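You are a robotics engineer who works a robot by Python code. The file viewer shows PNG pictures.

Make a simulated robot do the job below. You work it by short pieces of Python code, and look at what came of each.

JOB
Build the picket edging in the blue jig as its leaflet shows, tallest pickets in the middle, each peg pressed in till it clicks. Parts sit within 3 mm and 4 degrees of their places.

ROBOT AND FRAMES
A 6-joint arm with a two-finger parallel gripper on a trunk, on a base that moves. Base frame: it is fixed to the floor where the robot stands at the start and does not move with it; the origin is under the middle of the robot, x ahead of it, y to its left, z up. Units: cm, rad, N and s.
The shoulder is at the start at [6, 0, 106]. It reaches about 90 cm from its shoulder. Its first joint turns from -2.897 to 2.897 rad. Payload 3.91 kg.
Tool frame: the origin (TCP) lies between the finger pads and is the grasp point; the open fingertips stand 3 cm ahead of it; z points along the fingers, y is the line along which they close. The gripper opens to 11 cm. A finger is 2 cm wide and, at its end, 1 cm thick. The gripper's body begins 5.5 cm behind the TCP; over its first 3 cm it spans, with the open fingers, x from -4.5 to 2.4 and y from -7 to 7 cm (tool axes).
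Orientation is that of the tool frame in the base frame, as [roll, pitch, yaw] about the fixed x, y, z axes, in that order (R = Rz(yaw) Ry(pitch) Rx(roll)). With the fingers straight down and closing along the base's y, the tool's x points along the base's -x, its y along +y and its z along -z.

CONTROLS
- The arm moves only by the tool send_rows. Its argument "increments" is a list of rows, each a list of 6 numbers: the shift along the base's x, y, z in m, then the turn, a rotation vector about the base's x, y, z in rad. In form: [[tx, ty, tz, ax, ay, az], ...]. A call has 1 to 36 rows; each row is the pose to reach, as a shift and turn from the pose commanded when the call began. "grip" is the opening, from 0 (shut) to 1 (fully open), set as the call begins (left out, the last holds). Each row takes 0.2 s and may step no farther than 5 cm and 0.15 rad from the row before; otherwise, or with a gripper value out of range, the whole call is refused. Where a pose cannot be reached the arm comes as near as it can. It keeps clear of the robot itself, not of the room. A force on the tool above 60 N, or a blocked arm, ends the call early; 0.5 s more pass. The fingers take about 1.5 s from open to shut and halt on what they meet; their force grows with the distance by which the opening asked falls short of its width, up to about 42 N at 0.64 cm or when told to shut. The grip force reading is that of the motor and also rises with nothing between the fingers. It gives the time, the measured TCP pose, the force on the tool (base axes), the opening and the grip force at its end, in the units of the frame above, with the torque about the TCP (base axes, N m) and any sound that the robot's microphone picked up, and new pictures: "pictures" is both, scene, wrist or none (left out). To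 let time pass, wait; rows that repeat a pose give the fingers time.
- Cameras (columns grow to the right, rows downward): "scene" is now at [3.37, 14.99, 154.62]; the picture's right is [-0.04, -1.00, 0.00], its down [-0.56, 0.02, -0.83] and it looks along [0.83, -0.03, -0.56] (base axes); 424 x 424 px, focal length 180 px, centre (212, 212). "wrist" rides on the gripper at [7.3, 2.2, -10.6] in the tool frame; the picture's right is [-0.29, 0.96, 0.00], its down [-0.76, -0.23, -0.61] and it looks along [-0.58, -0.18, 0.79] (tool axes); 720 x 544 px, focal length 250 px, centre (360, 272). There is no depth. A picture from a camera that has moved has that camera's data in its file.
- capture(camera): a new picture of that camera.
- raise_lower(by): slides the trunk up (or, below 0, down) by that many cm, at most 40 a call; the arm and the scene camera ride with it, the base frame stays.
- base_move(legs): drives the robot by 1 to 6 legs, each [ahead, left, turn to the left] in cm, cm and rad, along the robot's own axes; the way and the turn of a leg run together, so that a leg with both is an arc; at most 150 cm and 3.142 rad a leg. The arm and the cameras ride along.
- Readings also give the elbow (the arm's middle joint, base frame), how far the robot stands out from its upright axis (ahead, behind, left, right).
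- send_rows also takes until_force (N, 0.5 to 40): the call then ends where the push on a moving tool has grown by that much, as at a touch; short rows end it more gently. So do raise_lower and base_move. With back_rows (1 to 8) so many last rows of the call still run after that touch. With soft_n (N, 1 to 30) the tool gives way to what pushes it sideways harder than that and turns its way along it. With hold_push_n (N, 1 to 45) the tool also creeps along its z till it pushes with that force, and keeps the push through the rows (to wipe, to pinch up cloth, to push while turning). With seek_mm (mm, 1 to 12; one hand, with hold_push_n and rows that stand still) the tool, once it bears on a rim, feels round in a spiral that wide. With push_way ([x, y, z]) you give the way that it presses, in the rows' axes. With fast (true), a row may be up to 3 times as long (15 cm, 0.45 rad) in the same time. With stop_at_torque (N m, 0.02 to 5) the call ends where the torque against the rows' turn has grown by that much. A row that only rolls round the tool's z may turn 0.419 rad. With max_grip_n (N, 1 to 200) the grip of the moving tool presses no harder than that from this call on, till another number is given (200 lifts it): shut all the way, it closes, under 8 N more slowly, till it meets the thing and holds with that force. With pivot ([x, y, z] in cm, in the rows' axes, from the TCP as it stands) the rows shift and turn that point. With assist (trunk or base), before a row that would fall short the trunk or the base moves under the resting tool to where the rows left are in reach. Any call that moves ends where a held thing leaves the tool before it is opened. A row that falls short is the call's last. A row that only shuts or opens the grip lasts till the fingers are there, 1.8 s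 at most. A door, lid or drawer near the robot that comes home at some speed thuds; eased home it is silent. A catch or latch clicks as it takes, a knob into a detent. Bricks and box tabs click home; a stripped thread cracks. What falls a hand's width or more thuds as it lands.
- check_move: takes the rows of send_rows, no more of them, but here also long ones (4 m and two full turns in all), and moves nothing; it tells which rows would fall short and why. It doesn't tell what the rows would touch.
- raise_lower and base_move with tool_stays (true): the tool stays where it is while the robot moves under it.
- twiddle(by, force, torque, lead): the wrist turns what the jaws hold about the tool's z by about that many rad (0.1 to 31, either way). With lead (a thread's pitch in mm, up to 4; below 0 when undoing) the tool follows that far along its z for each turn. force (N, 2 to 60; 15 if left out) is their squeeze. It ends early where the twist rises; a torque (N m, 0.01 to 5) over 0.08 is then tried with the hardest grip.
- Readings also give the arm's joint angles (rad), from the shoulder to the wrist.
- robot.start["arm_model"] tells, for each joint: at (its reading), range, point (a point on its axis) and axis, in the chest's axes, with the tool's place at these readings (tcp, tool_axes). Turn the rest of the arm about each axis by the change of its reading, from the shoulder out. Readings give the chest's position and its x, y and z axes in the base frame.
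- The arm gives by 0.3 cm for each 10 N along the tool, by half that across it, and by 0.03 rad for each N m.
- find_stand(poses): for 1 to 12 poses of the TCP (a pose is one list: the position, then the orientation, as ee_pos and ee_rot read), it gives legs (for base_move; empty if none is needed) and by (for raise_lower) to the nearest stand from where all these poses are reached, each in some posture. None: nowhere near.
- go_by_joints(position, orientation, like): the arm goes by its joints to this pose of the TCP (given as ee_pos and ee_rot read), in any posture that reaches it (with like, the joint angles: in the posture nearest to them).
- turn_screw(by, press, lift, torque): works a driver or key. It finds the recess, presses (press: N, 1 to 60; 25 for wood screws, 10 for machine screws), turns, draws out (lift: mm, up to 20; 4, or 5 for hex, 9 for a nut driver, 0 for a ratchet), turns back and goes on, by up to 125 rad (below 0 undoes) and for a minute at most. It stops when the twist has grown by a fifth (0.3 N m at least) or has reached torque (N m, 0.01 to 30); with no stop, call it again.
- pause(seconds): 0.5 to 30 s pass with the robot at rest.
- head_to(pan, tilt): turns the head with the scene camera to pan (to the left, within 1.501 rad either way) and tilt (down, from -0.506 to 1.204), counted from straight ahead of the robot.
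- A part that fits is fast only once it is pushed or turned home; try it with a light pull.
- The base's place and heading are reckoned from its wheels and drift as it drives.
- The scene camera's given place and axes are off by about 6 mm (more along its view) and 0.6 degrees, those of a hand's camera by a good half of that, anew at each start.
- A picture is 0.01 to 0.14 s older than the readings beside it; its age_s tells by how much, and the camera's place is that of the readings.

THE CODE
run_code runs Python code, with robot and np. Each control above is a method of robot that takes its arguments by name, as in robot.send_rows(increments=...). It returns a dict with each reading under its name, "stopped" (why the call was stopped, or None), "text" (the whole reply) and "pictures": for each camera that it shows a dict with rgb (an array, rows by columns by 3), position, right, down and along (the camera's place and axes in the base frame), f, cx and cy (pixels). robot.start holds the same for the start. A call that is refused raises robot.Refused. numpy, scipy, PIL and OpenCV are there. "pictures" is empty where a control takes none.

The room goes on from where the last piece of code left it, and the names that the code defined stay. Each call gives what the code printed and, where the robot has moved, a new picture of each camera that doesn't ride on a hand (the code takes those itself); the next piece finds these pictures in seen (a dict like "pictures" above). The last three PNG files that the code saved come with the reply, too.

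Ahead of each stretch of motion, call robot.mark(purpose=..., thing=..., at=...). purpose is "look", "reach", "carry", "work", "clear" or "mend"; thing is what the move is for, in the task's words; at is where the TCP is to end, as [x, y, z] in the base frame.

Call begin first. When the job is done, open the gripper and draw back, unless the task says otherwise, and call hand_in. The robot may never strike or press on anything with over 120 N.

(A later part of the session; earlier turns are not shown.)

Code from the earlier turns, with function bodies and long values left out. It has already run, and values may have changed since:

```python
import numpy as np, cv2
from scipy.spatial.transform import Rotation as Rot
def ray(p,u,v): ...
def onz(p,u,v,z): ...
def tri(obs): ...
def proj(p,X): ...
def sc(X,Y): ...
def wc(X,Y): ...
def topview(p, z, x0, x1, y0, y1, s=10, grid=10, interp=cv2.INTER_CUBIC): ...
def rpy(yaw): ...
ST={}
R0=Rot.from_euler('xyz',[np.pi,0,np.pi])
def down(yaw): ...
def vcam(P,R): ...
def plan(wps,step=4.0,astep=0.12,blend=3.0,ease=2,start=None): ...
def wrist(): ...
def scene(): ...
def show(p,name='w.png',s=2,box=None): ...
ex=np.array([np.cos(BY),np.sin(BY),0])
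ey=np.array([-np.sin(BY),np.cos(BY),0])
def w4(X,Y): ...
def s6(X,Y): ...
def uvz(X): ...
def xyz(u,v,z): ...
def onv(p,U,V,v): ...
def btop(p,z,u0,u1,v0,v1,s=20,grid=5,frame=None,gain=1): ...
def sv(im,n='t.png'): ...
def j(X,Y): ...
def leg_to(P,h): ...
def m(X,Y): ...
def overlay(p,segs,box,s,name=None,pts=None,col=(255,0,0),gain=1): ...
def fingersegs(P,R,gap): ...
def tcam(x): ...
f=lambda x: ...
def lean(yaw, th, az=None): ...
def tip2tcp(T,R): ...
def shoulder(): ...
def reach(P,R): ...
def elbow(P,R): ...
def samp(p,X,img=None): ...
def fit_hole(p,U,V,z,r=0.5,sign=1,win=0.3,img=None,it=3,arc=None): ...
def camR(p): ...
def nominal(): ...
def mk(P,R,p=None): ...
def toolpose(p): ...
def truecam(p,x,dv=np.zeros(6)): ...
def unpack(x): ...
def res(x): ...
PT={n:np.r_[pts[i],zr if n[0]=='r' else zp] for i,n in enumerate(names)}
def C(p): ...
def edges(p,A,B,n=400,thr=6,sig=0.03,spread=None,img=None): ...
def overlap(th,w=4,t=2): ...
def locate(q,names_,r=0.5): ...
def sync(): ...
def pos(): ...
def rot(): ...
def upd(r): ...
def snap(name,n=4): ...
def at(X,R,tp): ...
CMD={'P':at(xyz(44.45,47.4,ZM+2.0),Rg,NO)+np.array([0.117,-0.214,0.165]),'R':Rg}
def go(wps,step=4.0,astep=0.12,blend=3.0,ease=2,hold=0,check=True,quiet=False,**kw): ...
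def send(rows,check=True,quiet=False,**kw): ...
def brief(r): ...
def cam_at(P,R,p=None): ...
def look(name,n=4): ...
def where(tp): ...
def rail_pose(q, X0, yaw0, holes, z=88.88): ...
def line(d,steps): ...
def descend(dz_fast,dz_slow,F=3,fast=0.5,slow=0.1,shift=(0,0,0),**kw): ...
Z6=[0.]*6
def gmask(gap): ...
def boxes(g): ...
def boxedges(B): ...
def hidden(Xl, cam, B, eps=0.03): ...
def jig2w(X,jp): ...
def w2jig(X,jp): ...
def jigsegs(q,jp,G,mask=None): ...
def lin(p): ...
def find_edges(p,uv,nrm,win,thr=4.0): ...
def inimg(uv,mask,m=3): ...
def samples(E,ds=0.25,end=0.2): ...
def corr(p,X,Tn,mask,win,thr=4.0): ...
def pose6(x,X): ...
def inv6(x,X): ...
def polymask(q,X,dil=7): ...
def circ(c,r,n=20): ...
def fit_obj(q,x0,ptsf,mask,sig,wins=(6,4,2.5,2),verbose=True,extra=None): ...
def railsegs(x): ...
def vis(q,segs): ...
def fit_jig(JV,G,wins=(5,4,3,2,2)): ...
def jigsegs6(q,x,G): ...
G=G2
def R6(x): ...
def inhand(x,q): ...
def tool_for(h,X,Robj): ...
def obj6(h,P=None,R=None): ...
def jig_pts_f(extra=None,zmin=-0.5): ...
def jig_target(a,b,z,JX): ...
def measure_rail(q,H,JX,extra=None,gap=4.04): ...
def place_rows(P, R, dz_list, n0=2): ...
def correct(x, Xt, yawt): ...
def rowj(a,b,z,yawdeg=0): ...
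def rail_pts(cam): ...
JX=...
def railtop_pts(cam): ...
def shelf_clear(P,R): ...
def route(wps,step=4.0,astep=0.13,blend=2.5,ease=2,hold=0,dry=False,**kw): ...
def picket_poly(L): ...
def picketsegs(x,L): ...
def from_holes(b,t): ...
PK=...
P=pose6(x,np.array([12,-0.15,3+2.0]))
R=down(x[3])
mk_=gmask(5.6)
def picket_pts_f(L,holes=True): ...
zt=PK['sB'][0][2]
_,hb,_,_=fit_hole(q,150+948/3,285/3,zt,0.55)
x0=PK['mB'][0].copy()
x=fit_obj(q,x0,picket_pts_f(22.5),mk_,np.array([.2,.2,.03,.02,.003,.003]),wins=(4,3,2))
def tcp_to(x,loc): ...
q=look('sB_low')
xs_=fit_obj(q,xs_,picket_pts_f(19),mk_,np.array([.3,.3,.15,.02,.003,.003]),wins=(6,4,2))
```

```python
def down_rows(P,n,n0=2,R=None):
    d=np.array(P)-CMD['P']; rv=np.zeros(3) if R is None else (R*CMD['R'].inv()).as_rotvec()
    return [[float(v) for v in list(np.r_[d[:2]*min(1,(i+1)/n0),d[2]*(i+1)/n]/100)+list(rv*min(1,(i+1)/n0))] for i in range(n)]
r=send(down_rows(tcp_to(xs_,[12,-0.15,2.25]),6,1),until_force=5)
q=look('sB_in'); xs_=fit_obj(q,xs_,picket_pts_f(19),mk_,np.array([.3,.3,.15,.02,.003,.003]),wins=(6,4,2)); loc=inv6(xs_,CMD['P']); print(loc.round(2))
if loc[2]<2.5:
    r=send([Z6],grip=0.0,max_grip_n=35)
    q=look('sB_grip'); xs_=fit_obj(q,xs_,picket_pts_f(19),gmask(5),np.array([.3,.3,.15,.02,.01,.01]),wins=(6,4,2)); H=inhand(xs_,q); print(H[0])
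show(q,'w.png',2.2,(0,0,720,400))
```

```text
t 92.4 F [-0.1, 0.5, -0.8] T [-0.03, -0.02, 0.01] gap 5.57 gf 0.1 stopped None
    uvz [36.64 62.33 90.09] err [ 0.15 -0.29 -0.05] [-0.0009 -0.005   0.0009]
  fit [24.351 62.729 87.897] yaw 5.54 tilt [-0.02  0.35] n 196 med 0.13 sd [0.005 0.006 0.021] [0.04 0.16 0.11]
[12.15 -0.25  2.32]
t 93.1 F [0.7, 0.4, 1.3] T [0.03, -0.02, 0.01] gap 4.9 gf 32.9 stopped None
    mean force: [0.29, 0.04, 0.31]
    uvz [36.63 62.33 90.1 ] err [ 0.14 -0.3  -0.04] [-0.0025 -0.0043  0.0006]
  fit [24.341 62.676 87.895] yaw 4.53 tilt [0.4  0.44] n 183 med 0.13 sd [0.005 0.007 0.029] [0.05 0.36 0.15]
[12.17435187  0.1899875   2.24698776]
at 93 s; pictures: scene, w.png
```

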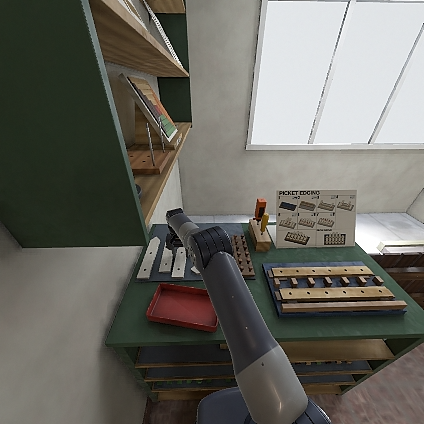

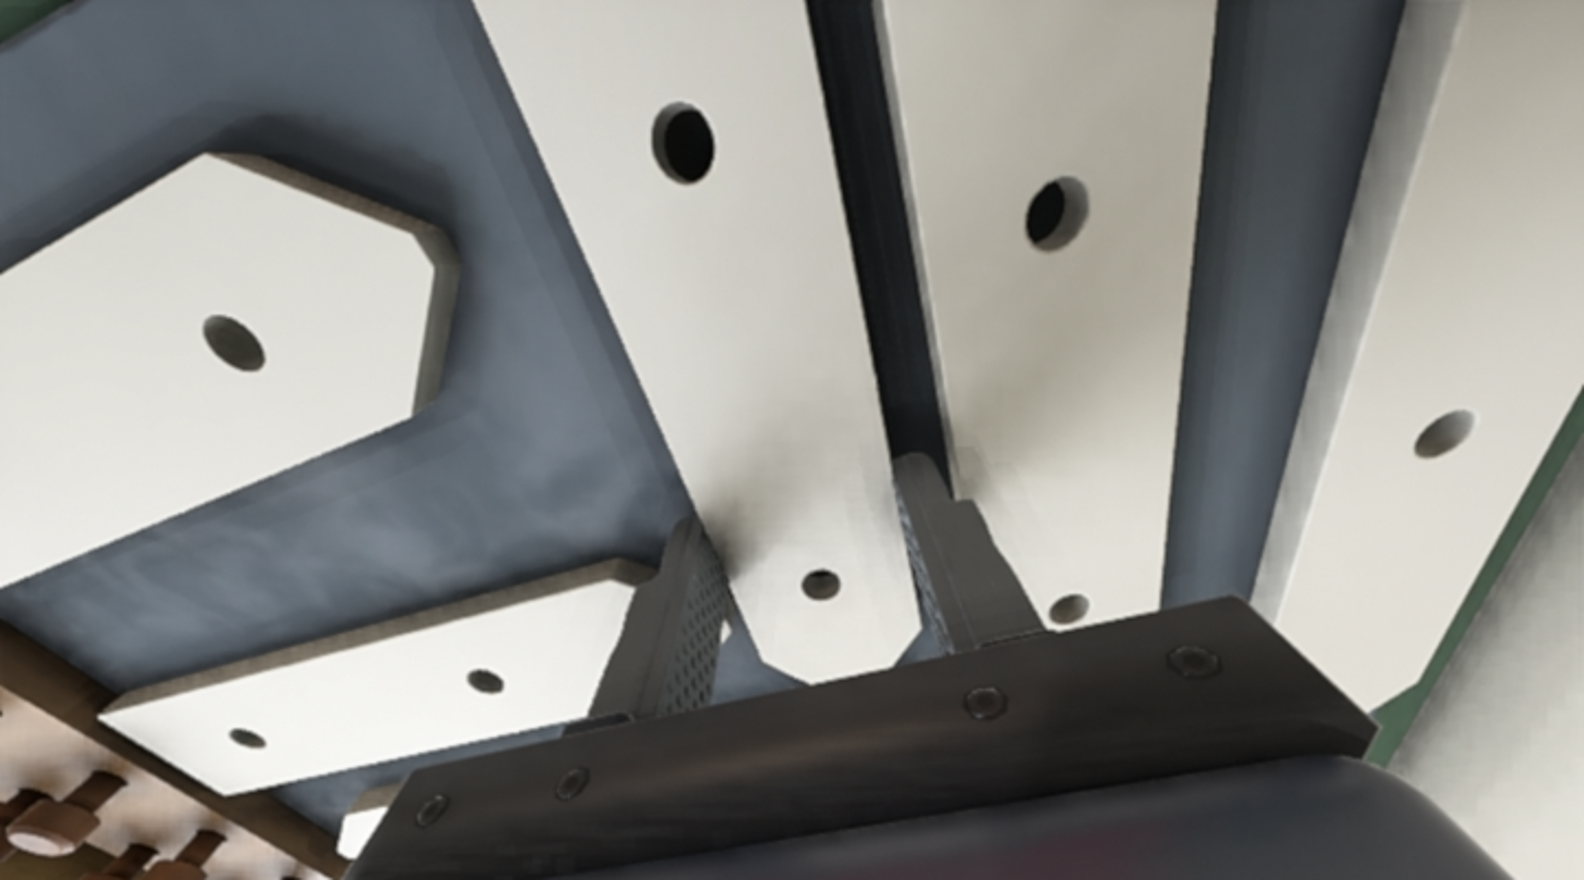

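```python
ZR=2.25; RA=(-5.02,0.04); RBb=(4.96,0.03)
PLACED=[]   # (b,L)
def asm_boxes():
    return np.r_[boxes(G),[[RA[0]-2,RA[0]+2,RA[1]-21,RA[1]+21,0,ZR],[RBb[0]-2,RBb[0]+2,RBb[1]-21,RBb[1]+21,0,ZR]]]
def asm_pts_f():
    B=asm_boxes(); E=boxedges(B); i,t=samples(E); X=E[i,0]+(E[i,1]-E[i,0])*t[:,None]; Tn=E[i,1]-E[i,0]; Tn/=np.linalg.norm(Tn,axis=1,keepdims=True)
    keep=(X[:,2]>0.05)&(X[:,0]>-11.2); X,Tn=X[keep],Tn[keep]
    # rails: denser, as their edges are sharp
    E=boxedges(B[-2:]); E=E[(E[:,0,2]>1)&(E[:,1,2]>1)]; i,t=samples(E,0.1); T2=E[i,1]-E[i,0]; X=np.r_[X,E[i,0]+T2*t[:,None]]; Tn=np.r_[Tn,T2/np.linalg.norm(T2,axis=1,keepdims=True)]
    for ra in(RA,RBb):
        for k in range(6): a,b=circ([ra[0],ra[1]+(k-2.5)*7,ZR],0.5,48); X=np.r_[X,a];Tn=np.r_[Tn,b]
    occ=np.array([[-9,-9+L,b-2.5,b+2.5,ZR-0.3,ZR+1.2] for b,L in PLACED]).reshape(-1,6)
    def f(cam):
        ok=~hidden(X,cam,B,0.01)
        if len(occ): ok&=~hidden(X,cam,occ,-0.2)
        return X[ok],Tn[ok],np.zeros(ok.sum())
    return f
def asmsegs(q,x):
    B=asm_boxes(); occ=np.r_[B,np.array([[-9,-9+L,b-2.5,b+2.5,ZR,ZR+1.2] for b,L in PLACED]).reshape(-1,6)]; out=[]; cam=inv6(x,q['position'])
    for e in boxedges(B):
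        n=max(3,int(np.linalg.norm(e[1]-e[0])/0.3)); X=e[0]+(e[1]-e[0])*np.linspace(0,1,n)[:,None]; ok=~hidden(X,cam,occ)
        Xw=pose6(x,X); ok&=((Xw-q['position'])@q['along'])>1
        out+=[Xw[i:i+2] for i in range(n-1) if ok[i] and ok[i+1]]
    for ra in(RA,RBb):
        for k in range(6): a,_=circ([ra[0],ra[1]+(k-2.5)*7,ZR],0.5,24); out+=vis(q,[pose6(x,np.r_[a,a[:1]])])
    return out
A0=(RA[0]+RBb[0])/2-9; B0=0.035
def measure_picket(q,H,JX,L,b,gap=4.9,wins=(7,5,3,2),sigx=[.3,.3,.2,.03,.02,.02]):
    mk_=gmask(gap); x=fit_obj(q,obj6(H),picket_pts_f(L),mk_,np.array(sigx),wins=(6,4,2))
    pl=picket_poly(L); pm=polymask(q,pose6(x,np.r_[np.c_[pl,np.zeros(6)],np.c_[pl,-1.2*np.ones(6)]]))
    J=fit_obj(q,JX,asm_pts_f(),mk_|pm,np.array([.4,.4,.2,.01,.003,.003]),wins=wins)
    h=[inv6(J,pose6(x,np.array([a,0,-1.2])))-[A0+a,B0+b,ZR] for a in(4,14)]
    print('  hole errors near',h[0].round(3),'far',h[1].round(3),'dyaw',np.degrees(x[3]-J[3]).round(2))
    overlay(q,asmsegs(q,J)+vis(q,picketsegs(x,L)),(100,0,620,350),3,'w.png')
    return x,J
def carry_picket(H,L,b,pre,h=1.5,step=3.6):
    Pt,Rt=tool_for(H,*jig_target(A0,B0+b,ZR+1.2+h,JX))
    robot.mark(purpose='carry',thing={19:'short picket',22.5:'medium picket',26:'tall picket'}[L],at=list(Pt-[0,0,h]))
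    return route(pre(Pt,Rt)+[(Pt+[0,0,1.6],Rt),(Pt,Rt)],step=step,astep=0.12,blend=1.5,ease=2)
xx=xs_.copy(); xx[4:]=0; H=inhand(xx,q)
r=carry_picket(H,19,17.5,lambda Pt,Rt:[(CMD['P']+[0,0,2.5]-0.2*ex,None),(CMD['P']+[0,0,6.5]-2*ex-5*ey,None),(xyz(25,38,97),Rt)])
q=look('sB_hover'); x,JX=measure_picket(q,H,JX,19,17.5)
```

```text
rows 17 shelf clearance 4.1 max reach 65.2
t 97.6 F [0.2, -0.2, 0.0] T [0.04, -0.04, 0.03] gap 4.9 gf 32.8 stopped None
    uvz [22.58 18.27 95.4 ] err [-0.04  0.13  0.03] [-0.0021 -0.0014  0.0005]
  fit [10.439 17.918 93.096] yaw 5.76 tilt [0.62 0.41] n 183 med 0.16 sd [0.005 0.007 0.032] [0.05 0.44 0.18]
  fit [20.003  0.473 88.086] yaw 5.62 tilt [0.15 0.01] n 1313 med 0.31 sd [0.002 0.003 0.004] [0.01 0.03 0.05]
  hole errors near [-0.291  0.079  1.49 ] far [-0.291  0.105  1.43 ] dyaw 0.15
at 98 s; pictures: scene, w.png
```

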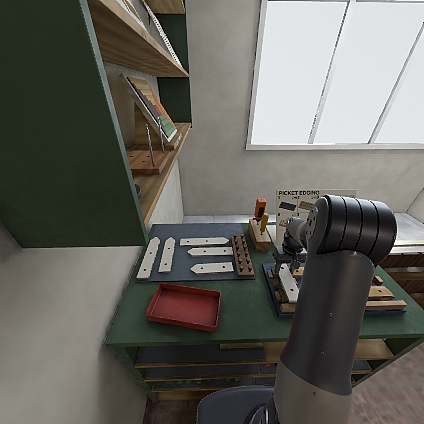

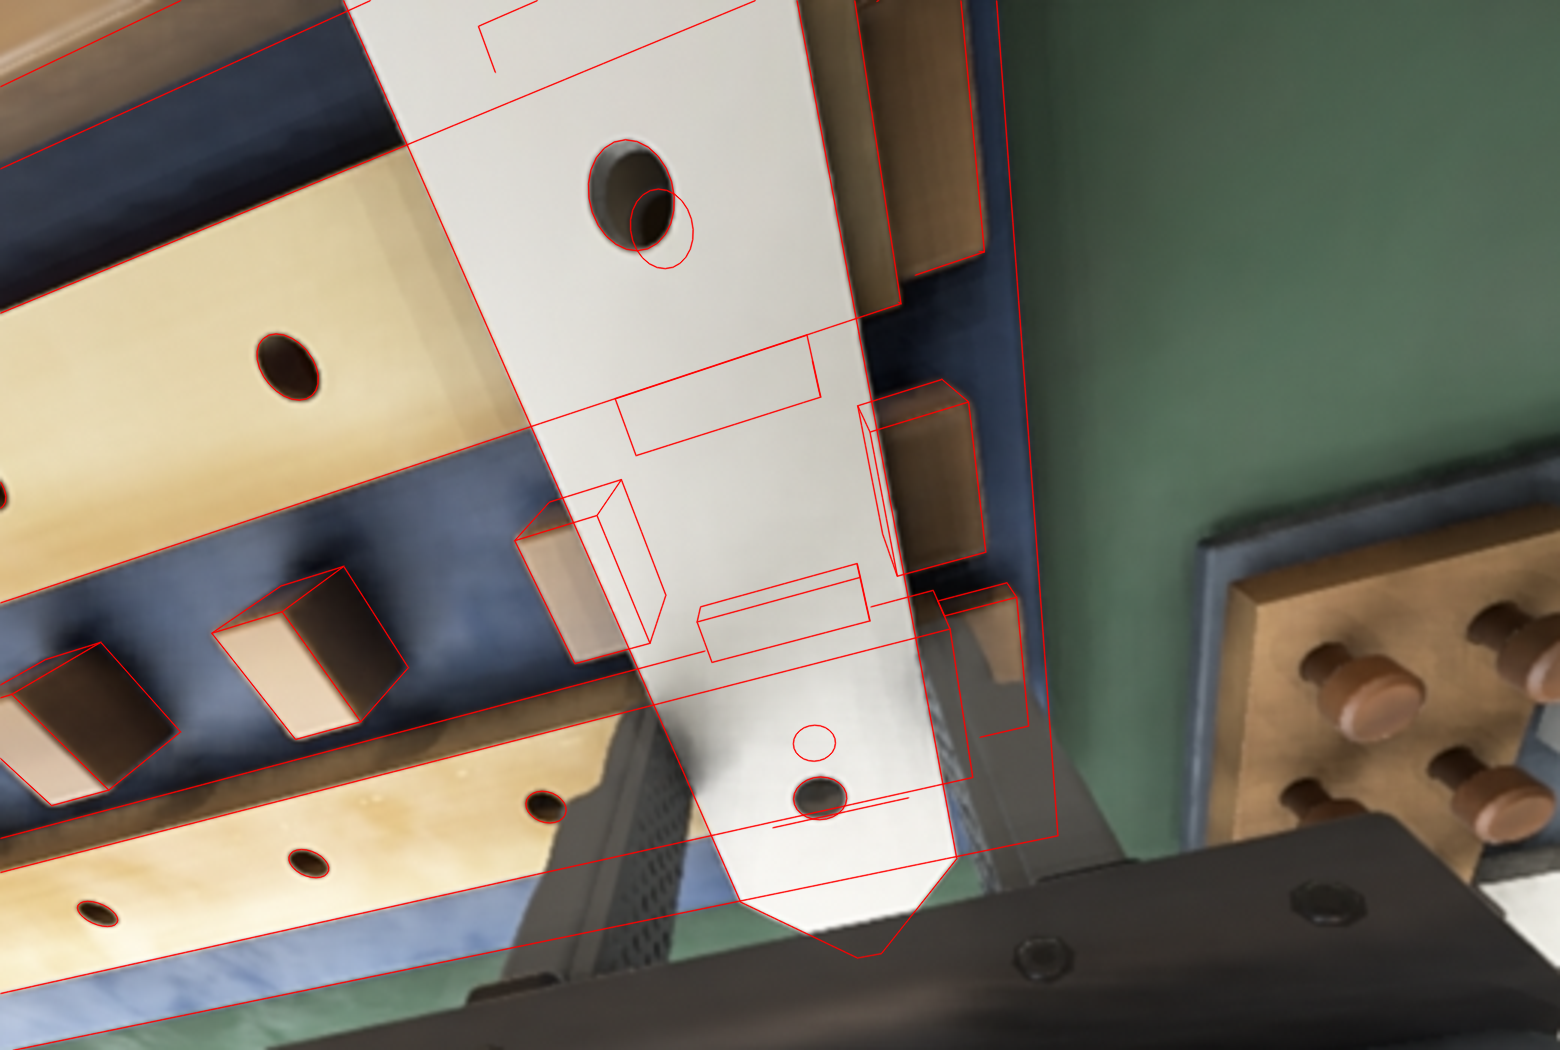

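```python
def picket_goal(x,J,b,h,da=0,db=0):
    # tool pose that brings the held picket's mid-hole point to its place, h above the rails
    cur=pose6(x,np.array([9,0,-1.2])); tgt=pose6(J,np.array([A0+9+da,B0+b+db,ZR+h])); dR=Rot.from_euler('z',J[3]-x[3])
    return tgt+dR.apply(CMD['P']-cur),dR*CMD['R']
H=inhand(x,q)
P,R=picket_goal(x,JX,17.5,0.75,da=0.03)
r=send(down_rows(P,3,2,R))
q=look('sB_2'); x,JX=measure_picket(q,H,JX,19,17.5,wins=(4,3,2))
```

```text
t 98.5 F [0.7, -0.4, -1.3] T [0.01, -0.07, -0.01] gap 4.9 gf 33.1 stopped None
    uvz [22.84 17.94 94.59] err [-0.08 -0.11 -0.07] [-0.0023 -0.0001  0.0027]
  fit [10.763 17.856 92.395] yaw 5.61 tilt [0.79 0.46] n 182 med 0.16 sd [0.005 0.007 0.033] [0.05 0.45 0.18]
  fit [19.811  0.557 88.099] yaw 5.43 tilt [0.13 0.  ] n 1189 med 0.31 sd [0.002 0.003 0.004] [0.01 0.03 0.05]
  hole errors near [ 0.164 -0.101  0.781] far [ 0.164 -0.07   0.713] dyaw 0.18
at 99 s; pictures: scene, w.png
```

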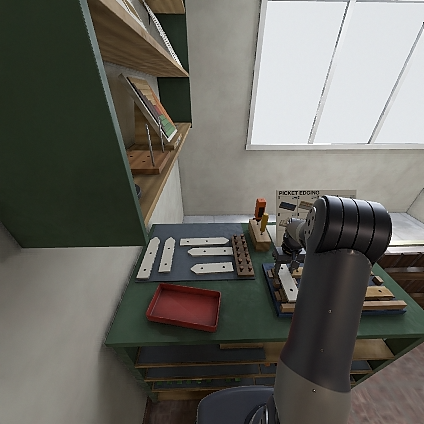

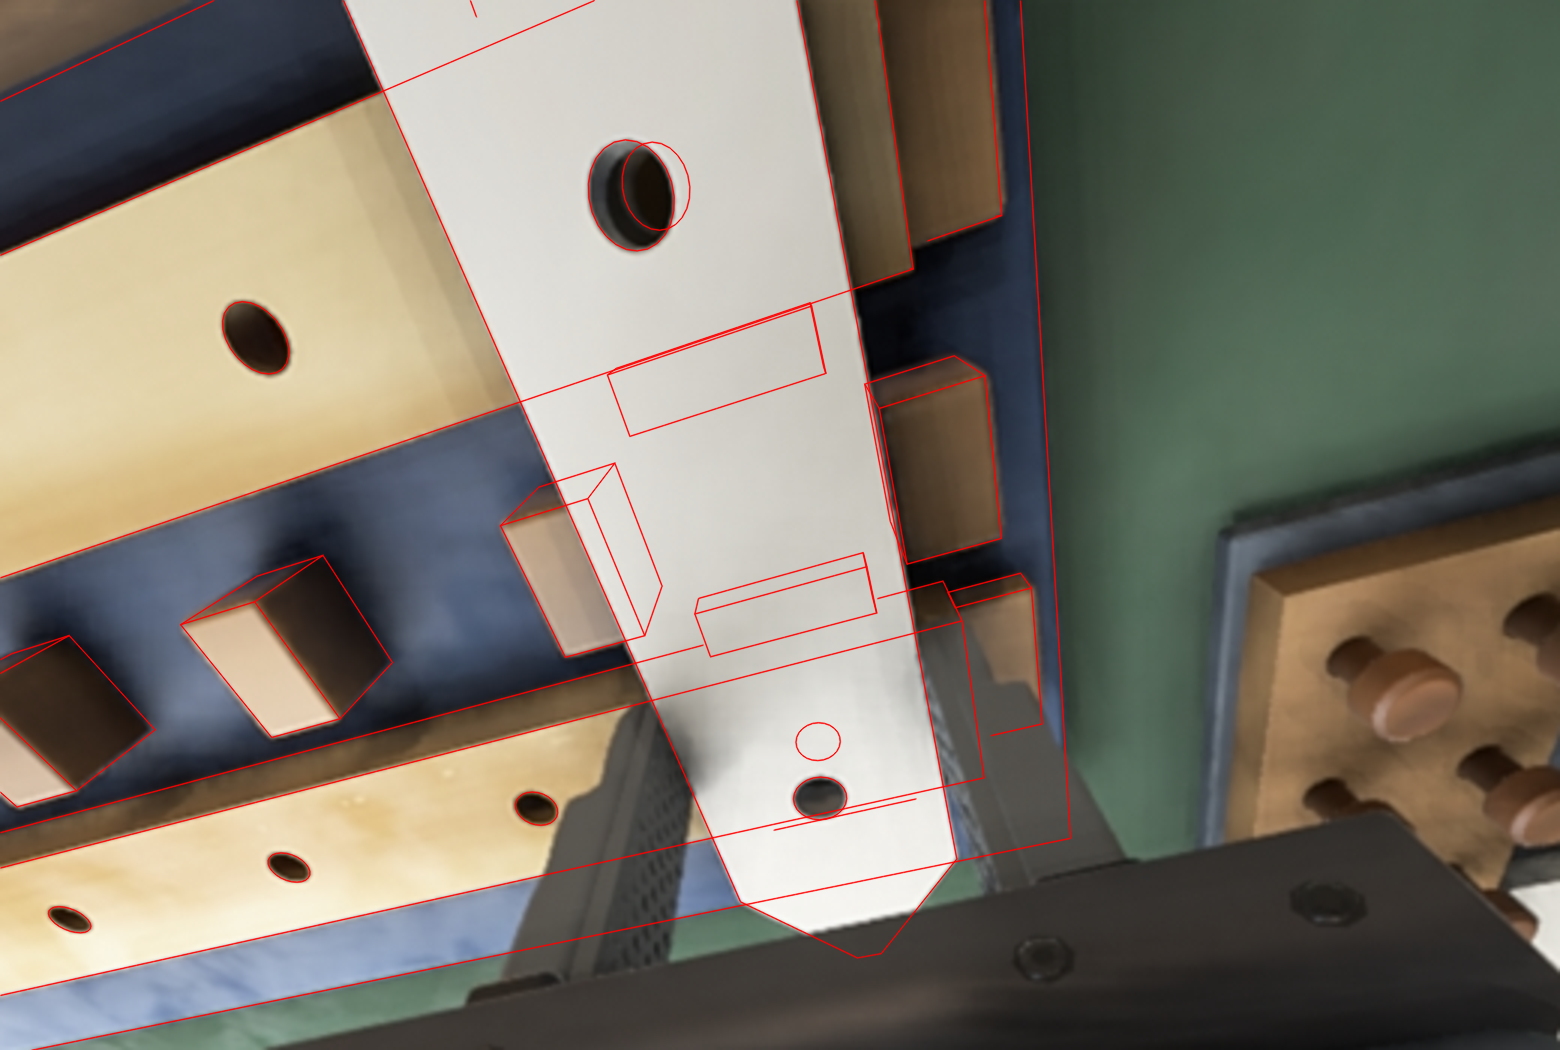

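```python
def picket_step(x,J,b,h,gain=(0.5,0.5),gy=0.6,n=3,da=0):
    cur=inv6(J,pose6(x,np.array([9,0,-1.2]))); e=np.array([A0+9+da,B0+b,ZR+h])-cur; e[:2]*=gain
    dR=Rot.from_euler('z',gy*(J[3]-x[3])); c=pose6(x,np.array([9,0,-1.2]))
    P=c+Rot.from_euler('z',J[3]).apply(e)+dR.apply(CMD['P']-c); return down_rows(P,n,min(2,n),dR*CMD['R'])
r=send(picket_step(x,JX,17.5,0.12,n=5),until_force=4)
q=look('sB_3'); x,JX=measure_picket(q,H,JX,19,17.5,wins=(4,3,2))
```

```text
t 100.0 F [0.8, 2.2, 0.7] T [0.03, 0.05, -0.07] gap 4.89 gf 33.2 stopped None
    uvz [22.92 18.09 93.94] err [ 0.07  0.02 -0.08] [ 0.0002 -0.0001  0.0017]
  fit [10.681 17.91  91.763] yaw 5.53 tilt [0.68 0.44] n 183 med 0.16 sd [0.005 0.007 0.033] [0.05 0.44 0.18]
  fit [19.779  0.59  88.127] yaw 5.49 tilt [ 0.04 -0.01] n 1127 med 0.32 sd [0.002 0.003 0.004] [0.01 0.03 0.05]
  hole errors near [ 0.135 -0.088  0.15 ] far [ 0.134 -0.081  0.083] dyaw 0.04
at 100 s; pictures: scene, w.png
```

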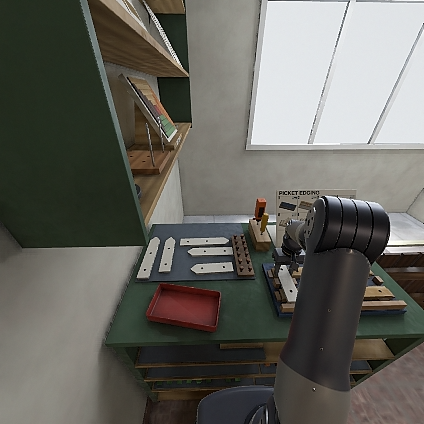

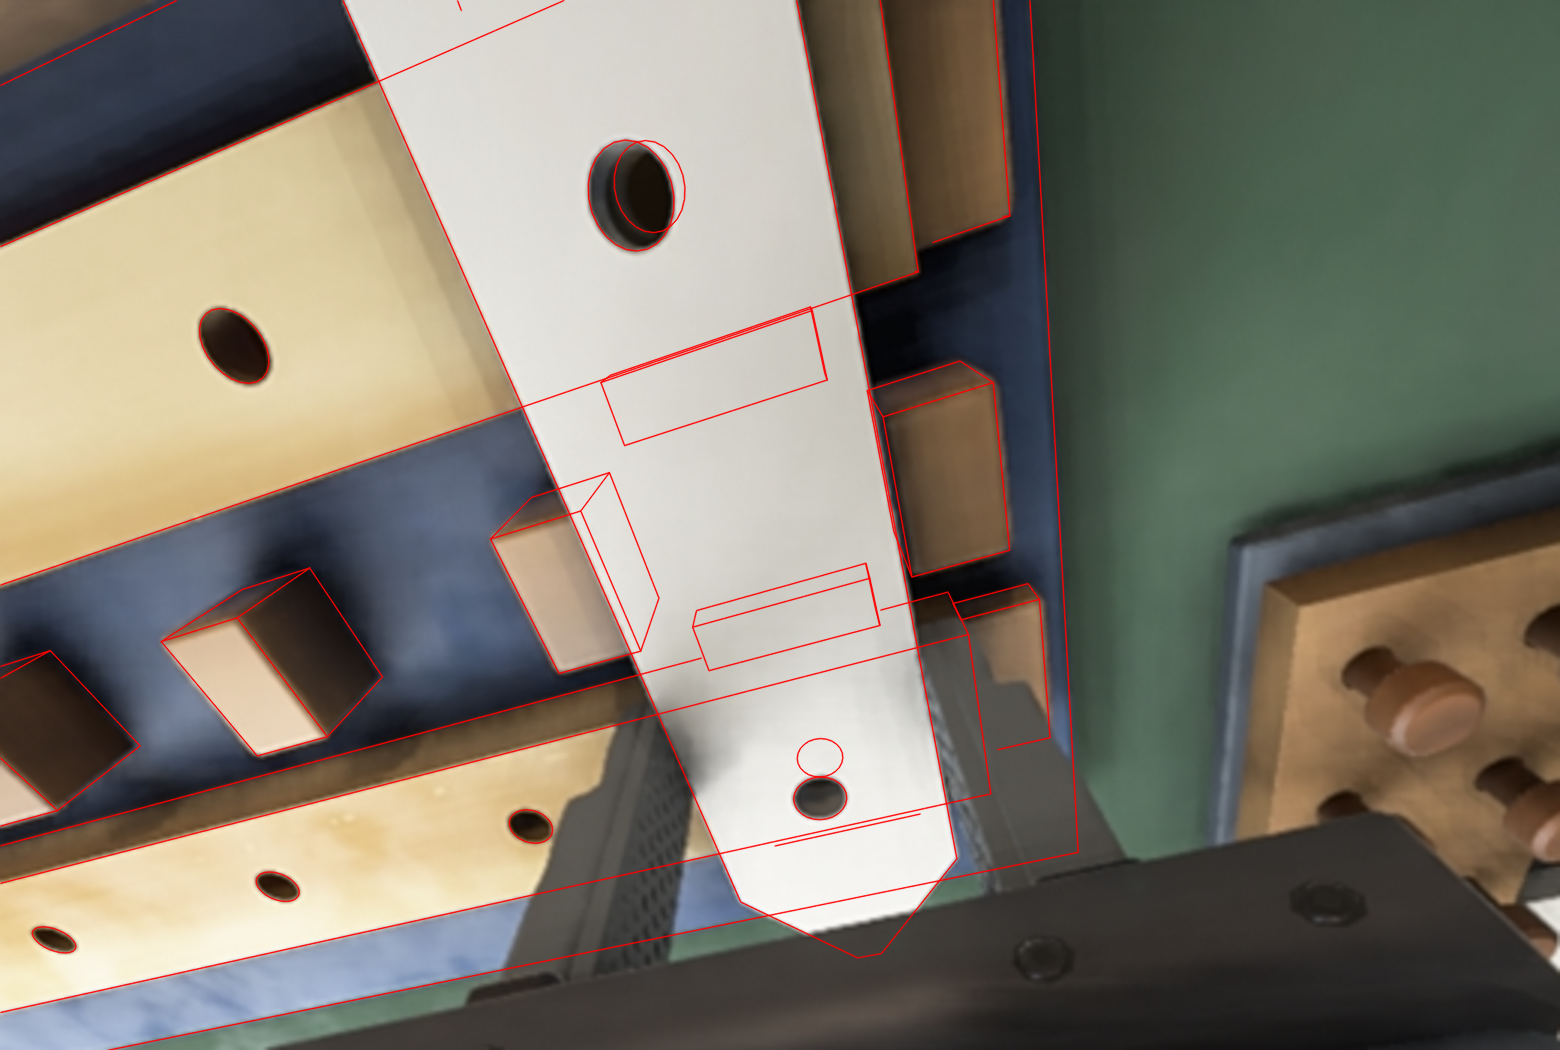

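```python
r=send(picket_step(x,JX,17.5,-0.02,gain=(0.85,0.85),n=3))
q=look('sB_4'); x,JX=measure_picket(q,H,JX,19,17.5,wins=(4,3,2))
```

```text
t 100.8 F [0.8, 1.1, 0.5] T [0.0, -0.06, -0.01] gap 4.89 gf 32.4 stopped None
    uvz [22.75 18.06 93.84] err [ 0.02 -0.09 -0.05] [-0.0016 -0.0023  0.0033]
  fit [10.566 17.982 91.633] yaw 5.51 tilt [0.7  0.47] n 183 med 0.15 sd [0.005 0.007 0.033] [0.05 0.44 0.18]
  fit [19.788  0.663 88.081] yaw 5.51 tilt [0.07 0.09] n 1129 med 0.32 sd [0.002 0.003 0.004] [0.01 0.03 0.05]
  hole errors near [ 0.012 -0.083  0.044] far [ 0.012 -0.083 -0.011] dyaw 0.0
at 101 s; pictures: scene, w.png
```

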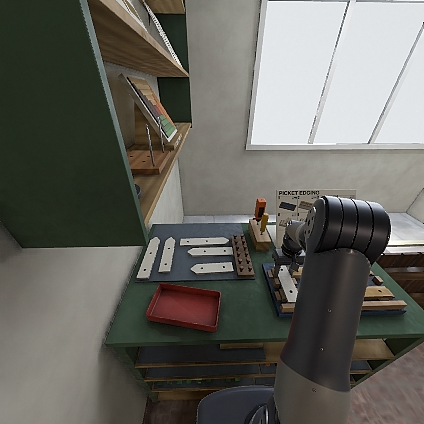

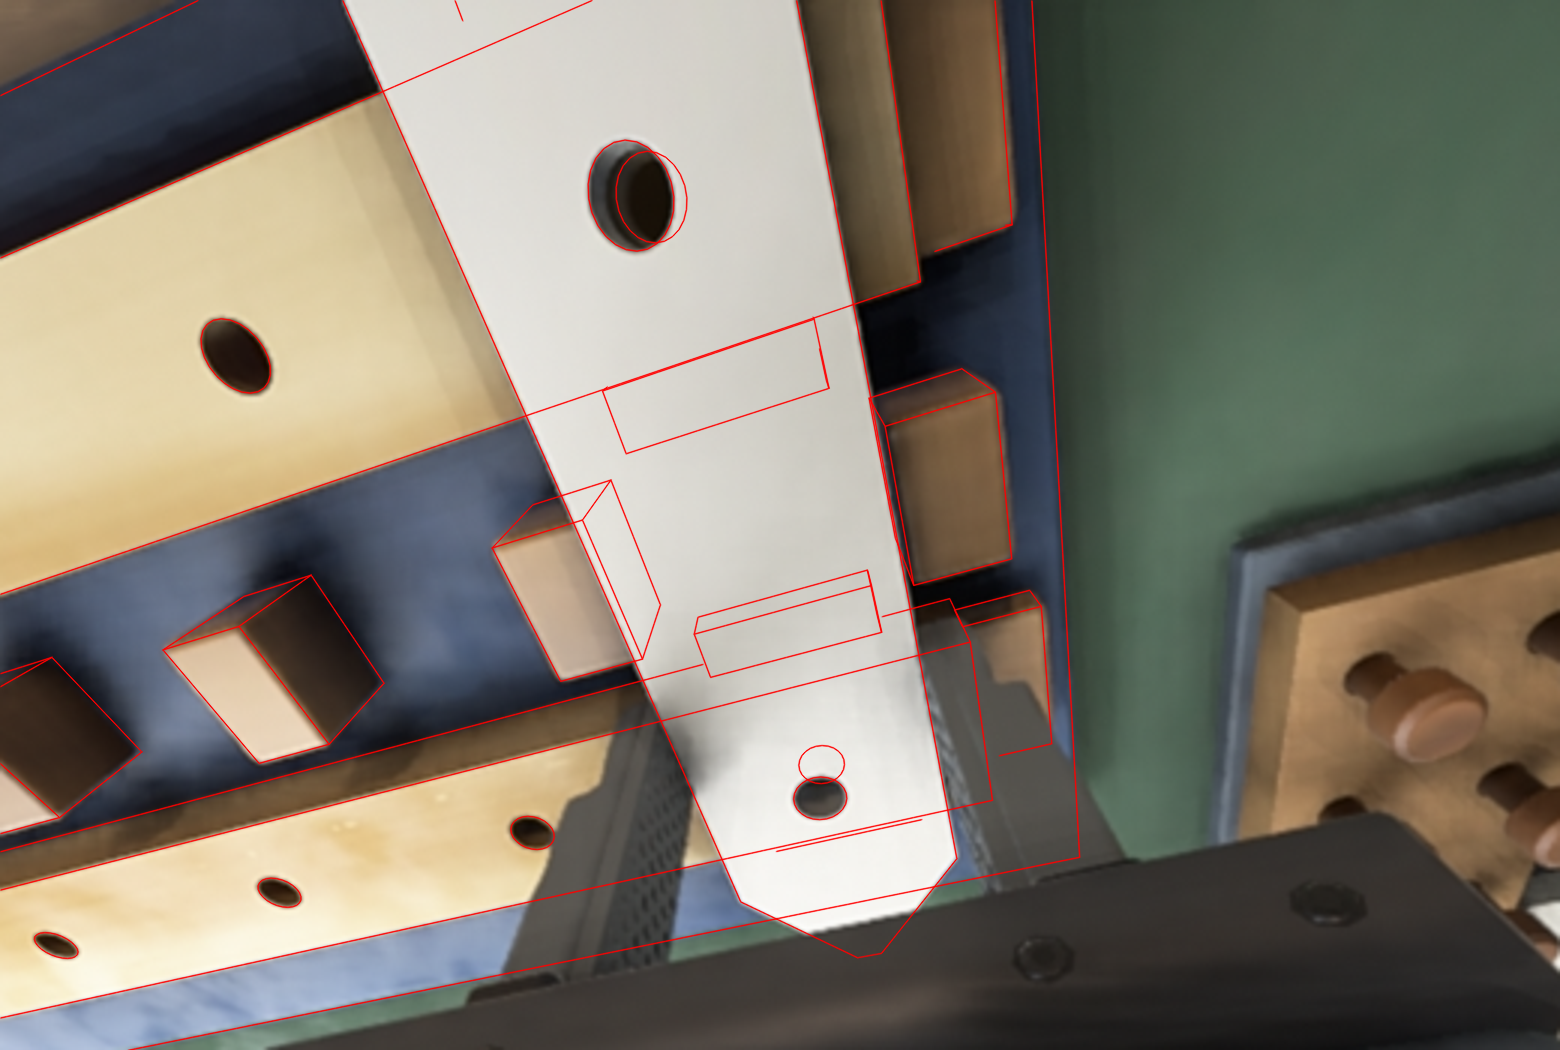

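```python
r=send([rowj(0,0.05,-0.03),rowj(0,0.07,-0.06)])
q=look('sB_5'); x,JX=measure_picket(q,H,JX,19,17.5,wins=(4,3,2))
robot.mark(purpose='clear',thing='short picket',at=list(CMD['P']+[0,0,3]))
r=send([Z6],grip=0.52)
q=look('sB_rel'); x,JX=measure_picket(q,H,JX,19,17.5,gap=5.75,wins=(4,3,2))
```

```text
t 101.3 F [-0.3, -0.9, 0.8] T [0.01, -0.08, -0.05] gap 4.89 gf 32.9 stopped None
    uvz [22.78 17.97 93.92] err [ 0.06 -0.25  0.09] [ 0.0003 -0.004  -0.0004]
  fit [10.565 18.051 91.571] yaw 5.51 tilt [0.74 0.46] n 183 med 0.16 sd [0.005 0.007 0.033] [0.05 0.44 0.18]
  fit [19.806  0.718 88.026] yaw 5.53 tilt [0.05 0.11] n 1128 med 0.33 sd [0.003 0.003 0.004] [0.01 0.03 0.05]
  hole errors near [-0.002 -0.067  0.04 ] far [-0.002 -0.07  -0.009] dyaw -0.02
t 101.9 F [0.0, -1.0, -0.2] T [-0.01, -0.02, 0.0] gap 5.71 gf 0.1 stopped None
    mean force: [0.41, -0.14, 0.44]
    uvz [22.68 18.1  93.88] err [-0.05 -0.12  0.05] [-0.0018 -0.0027  0.0018]
  fit [10.597 18.022 91.599] yaw 5.58 tilt [0.68 0.27] n 213 med 0.13 sd [0.005 0.006 0.031] [0.04 0.43 0.17]
  fit [19.866  0.637 88.09 ] yaw 5.57 tilt [0.06 0.11] n 1106 med 0.32 sd [0.003 0.003 0.004] [0.01 0.03 0.05]
  hole errors near [-0.013 -0.008  0.013] far [-0.013 -0.006 -0.005] dyaw 0.01
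at 102 s; pictures: scene, w.png
```

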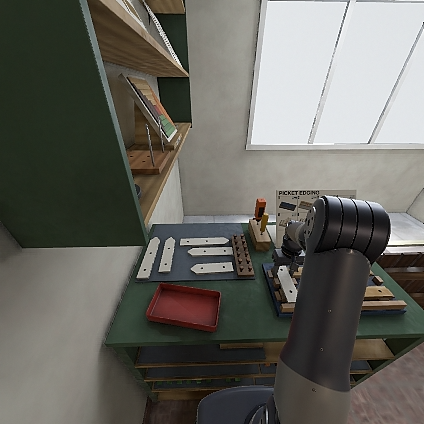

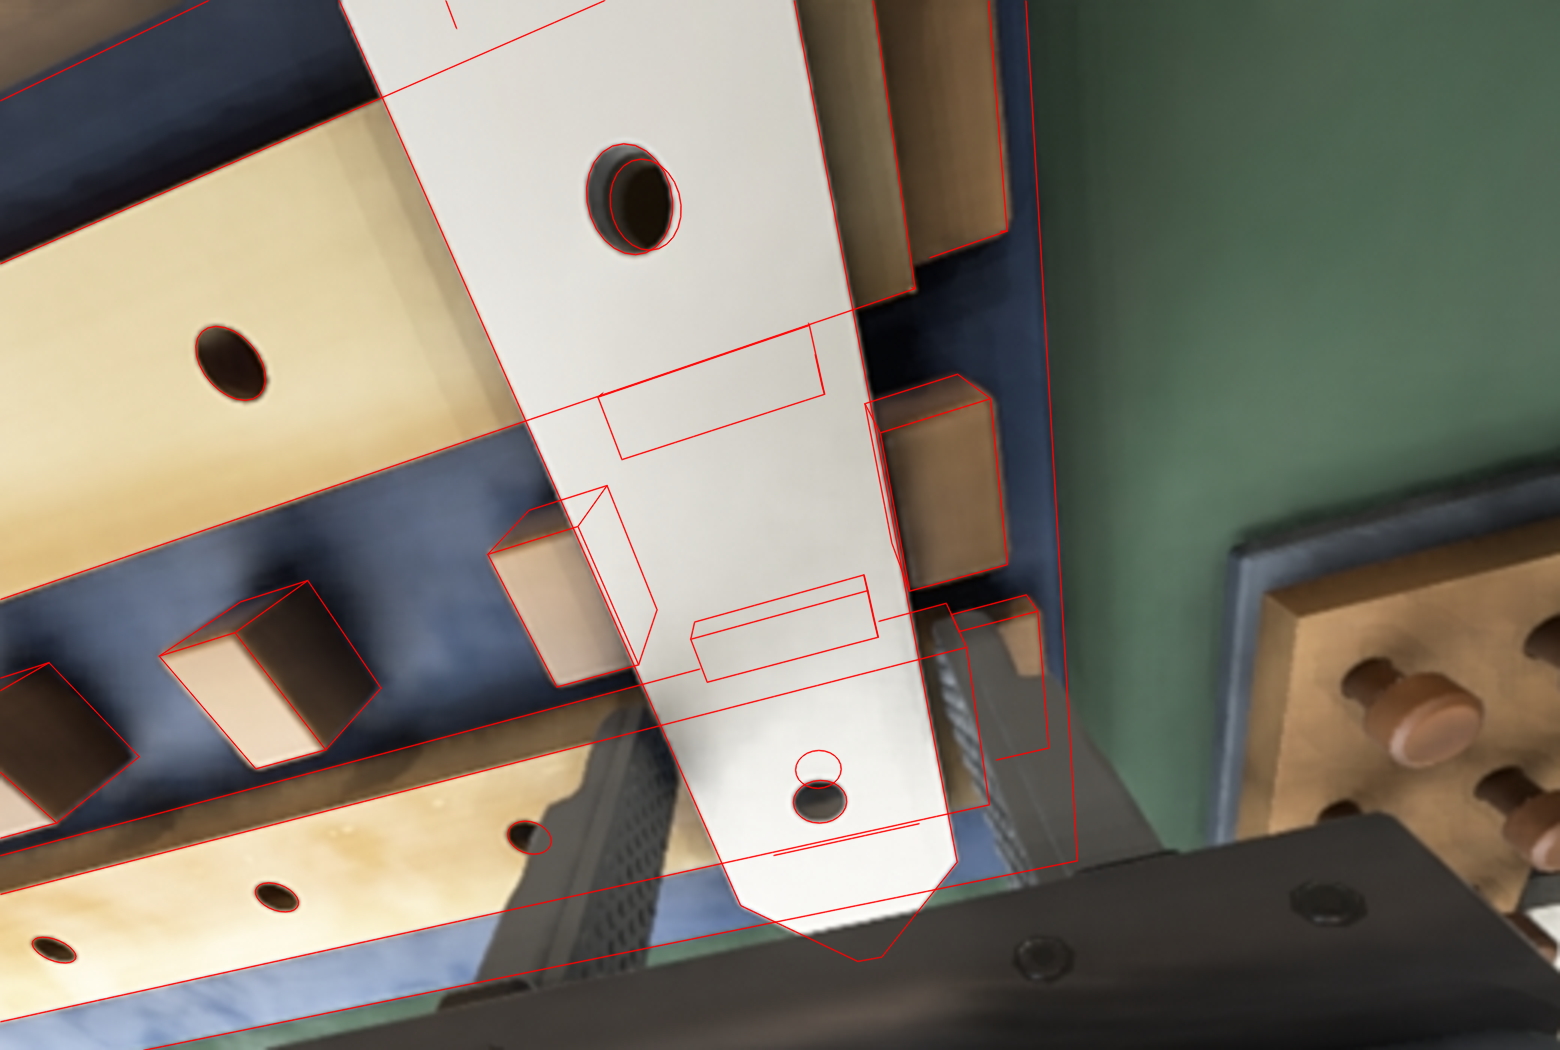

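```python
PLACED.append((17.5,19))
NM={19:'short picket',22.5:'medium picket',26:'tall picket'}
def approach_picket(n,ga,via,grip=0.53,R=None,db=0):
    x,L=PK[n]; x=x.copy(); x[2]=87.95; PK[n]=(x,L)
    R=down(x[3]) if R is None else R
    P=tip2tcp(pose6(x,np.array([ga,db,1.5])),R)
    robot.mark(purpose='reach',thing=NM[L],at=list(P-[0,0,2.25]))
    r=route([(CMD['P']+[0,0,3.2],None)]+via(P,R)+[(P+[0,0,2.0],R),(P,R)],blend=1.5,grip=grip)
    q=look(n+'_pre'); x=fit_obj(q,x,picket_pts_f(L),gmask(ST['finger_gap']),np.array([.5,.5,.15,.03,.003,.003]),wins=(9,6,4,2)); PK[n]=(x,L)
    print('  tips in picket',inv6(x,CMD['P']+CMD['R'].apply([0,0,3])).round(2))
    overlay(q,vis(q,picketsegs(x,L)),(100,0,620,350),3,'w.png'); return q
def grasp_picket(n,ga,db=0,tipz=-0.72):
    x,L=PK[n]; cur=inv6(x,CMD['P']+CMD['R'].apply([0,0,3])); d=Rot.from_euler('z',x[3]).apply(np.array([ga,db,tipz])-cur)
    r=send(down_rows(CMD['P']+d,6,2),until_force=5)
    q=look(n+'_in'); x=fit_obj(q,x,picket_pts_f(L),gmask(ST['finger_gap']),np.array([.3,.3,.15,.02,.003,.003]),wins=(7,4,2)); loc=inv6(x,CMD['P']+CMD['R'].apply([0,0,3])); print('  tips',loc.round(2))
    assert loc[2]<tipz+0.3
    r=send([Z6],grip=0.0,max_grip_n=35)
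    q=look(n+'_grip'); x=fit_obj(q,x,picket_pts_f(L),gmask(5),np.array([.3,.3,.15,.03,.02,.005]),wins=(8,6,4,2)); PK[n]=(x,L)
    overlay(q,vis(q,picketsegs(x,L)),(100,0,620,350),2,'a.png')
    xx=x.copy(); xx[4:]=0; return inhand(xx,q)
q=approach_picket('sA',12,lambda P,R:[(xyz(24.5,32,97.5),down(np.radians(45)))],grip=0.54)
```

```text
rows 16 shelf clearance 9.0 max reach 53.9
t 106.2 F [-0.5, -0.2, -1.0] T [-0.02, -0.05, 0.04] gap 5.9 gf 0.1 stopped None
    uvz [28.95 49.86 92.33] err [ 0.03  0.01 -0.12] [-0.0015  0.0029  0.0001]
  fit [29.476 38.12  87.975] yaw 98.31 tilt [-0.1  -0.05] n 259 med 0.12 sd [0.006 0.006 0.023] [0.04 0.1  0.16]
  tips in picket [11.74 -0.16  1.5 ]
at 106 s; pictures: scene, w.png
```

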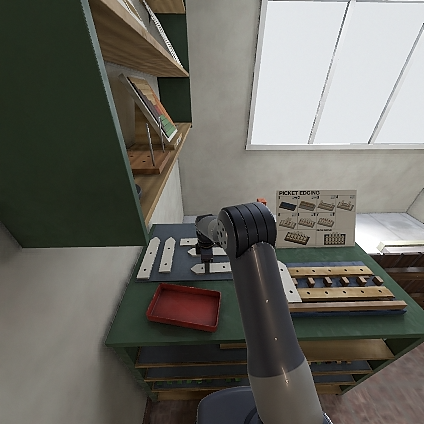

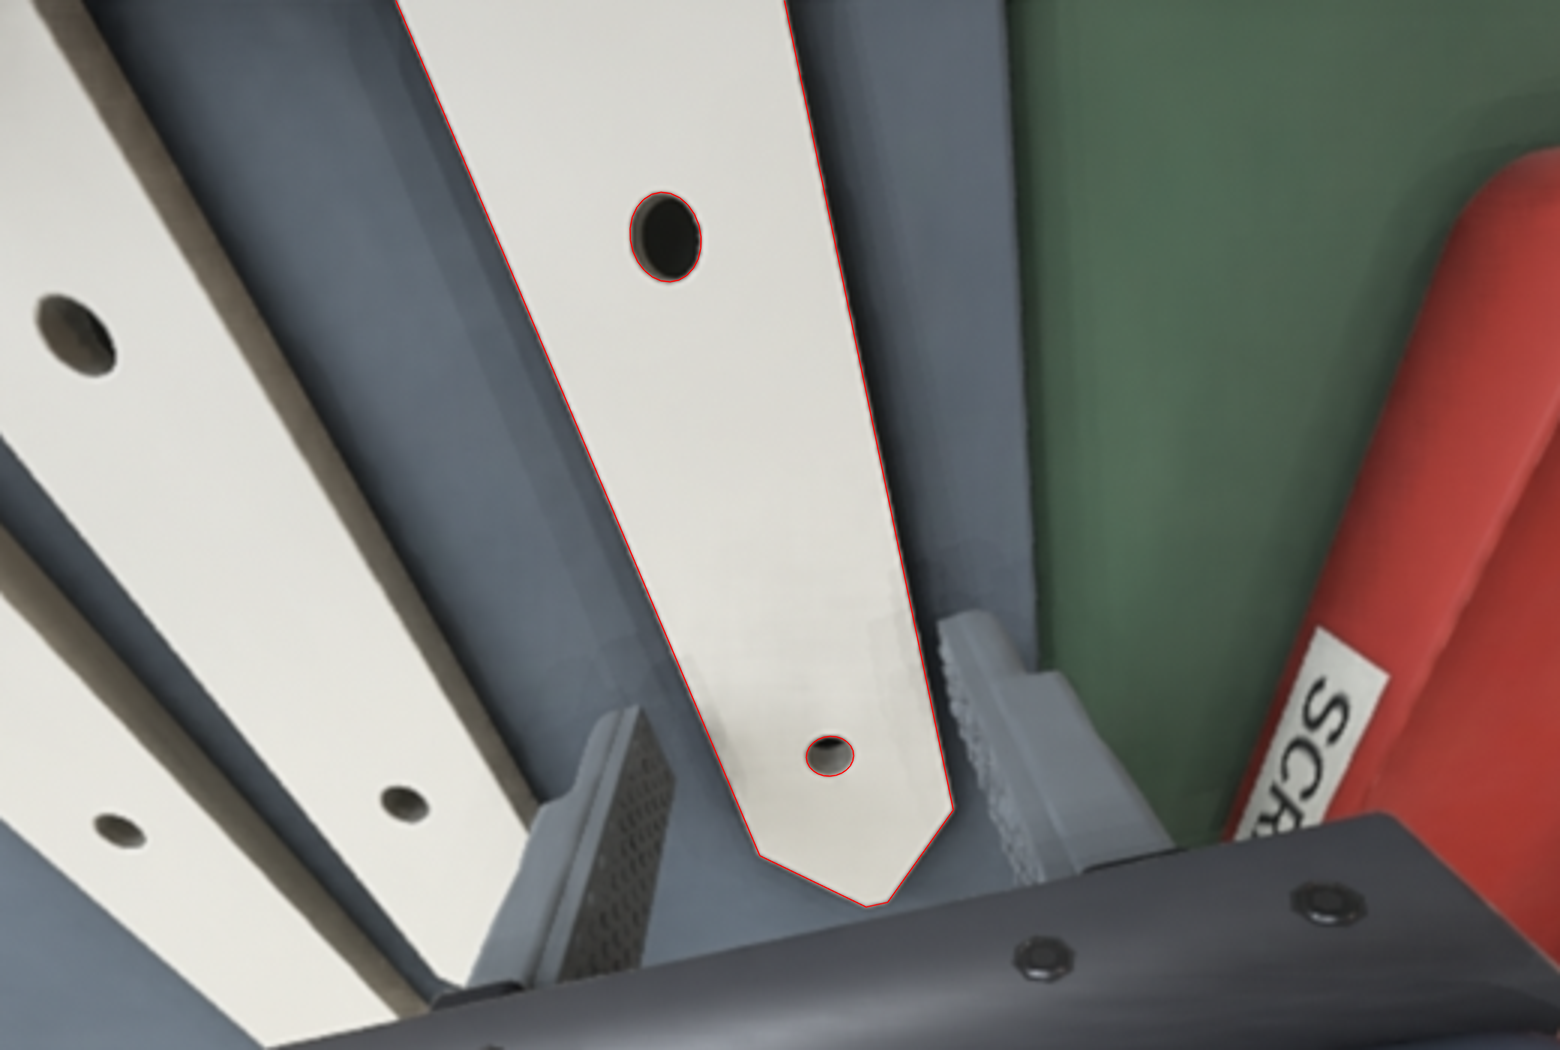

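```python
H=grasp_picket('sA',12)
JX=np.r_[xyz(19.85,0.58,88.1),np.radians(5.52),0,0]
r=carry_picket(H,19,-17.5,lambda Pt,Rt:[(CMD['P']+[0,0,6.8],None),(xyz(24,25,97.3),Rt)],h=1.0)
q=look('sA_hover'); x,JX=measure_picket(q,H,JX,19,-17.5); H=inhand(x,q)
```

```text
t 107.8 F [0.0, 0.3, -0.4] T [-0.02, -0.02, 0.0] gap 5.9 gf 0.1 stopped None
    uvz [28.85 50.25 90.05] err [ 0.1   0.16 -0.18] [-0.0012  0.0033 -0.0033]
  fit [29.638 38.091 87.86 ] yaw 98.33 tilt [-0.12 -0.04] n 216 med 0.13 sd [0.006 0.005 0.021] [0.04 0.11 0.16]
  tips [12.04  0.16 -0.6 ]
t 109.0 F [-0.6, 0.5, 0.8] T [0.01, 0.01, -0.03] gap 4.93 gf 33.1 stopped None
    mean force: [0.12, -0.06, -0.11]
    uvz [28.81 50.13 90.22] err [ 0.07  0.04 -0.01] [-0.0012 -0.0002 -0.0024]
  fit [29.595 38.047 87.92 ] yaw 98.82 tilt [-0.1  -0.02] n 184 med 0.12 sd [0.007 0.005 0.028] [0.05 0.15 0.24]
  rows 30 shelf clearance 8.2 max reach 68.9
t 116.0 F [-1.0, -0.3, -1.3] T [0.03, -0.01, -0.01] gap 4.88 gf 33.1 stopped None
    uvz [ 23.08 -16.92  94.76] err [-0.04 -0.08 -0.1 ] [ 0.0008 -0.0015  0.0037]
  fit [ 11.05  -16.996  92.527] yaw 5.49 tilt [0.3  0.06] n 182 med 0.14 sd [0.005 0.007 0.034] [0.05 0.45 0.19]
  fit [19.851  0.57  88.25 ] yaw 5.4 tilt [0.03 0.02] n 585 med 0.26 sd [0.005 0.003 0.01 ] [0.02 0.05 0.07]
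  hole errors near [0.044 0.006 0.832] far [0.044 0.022 0.829] dyaw 0.09
at 116 s; pictures: scene, a.png, w.png
```

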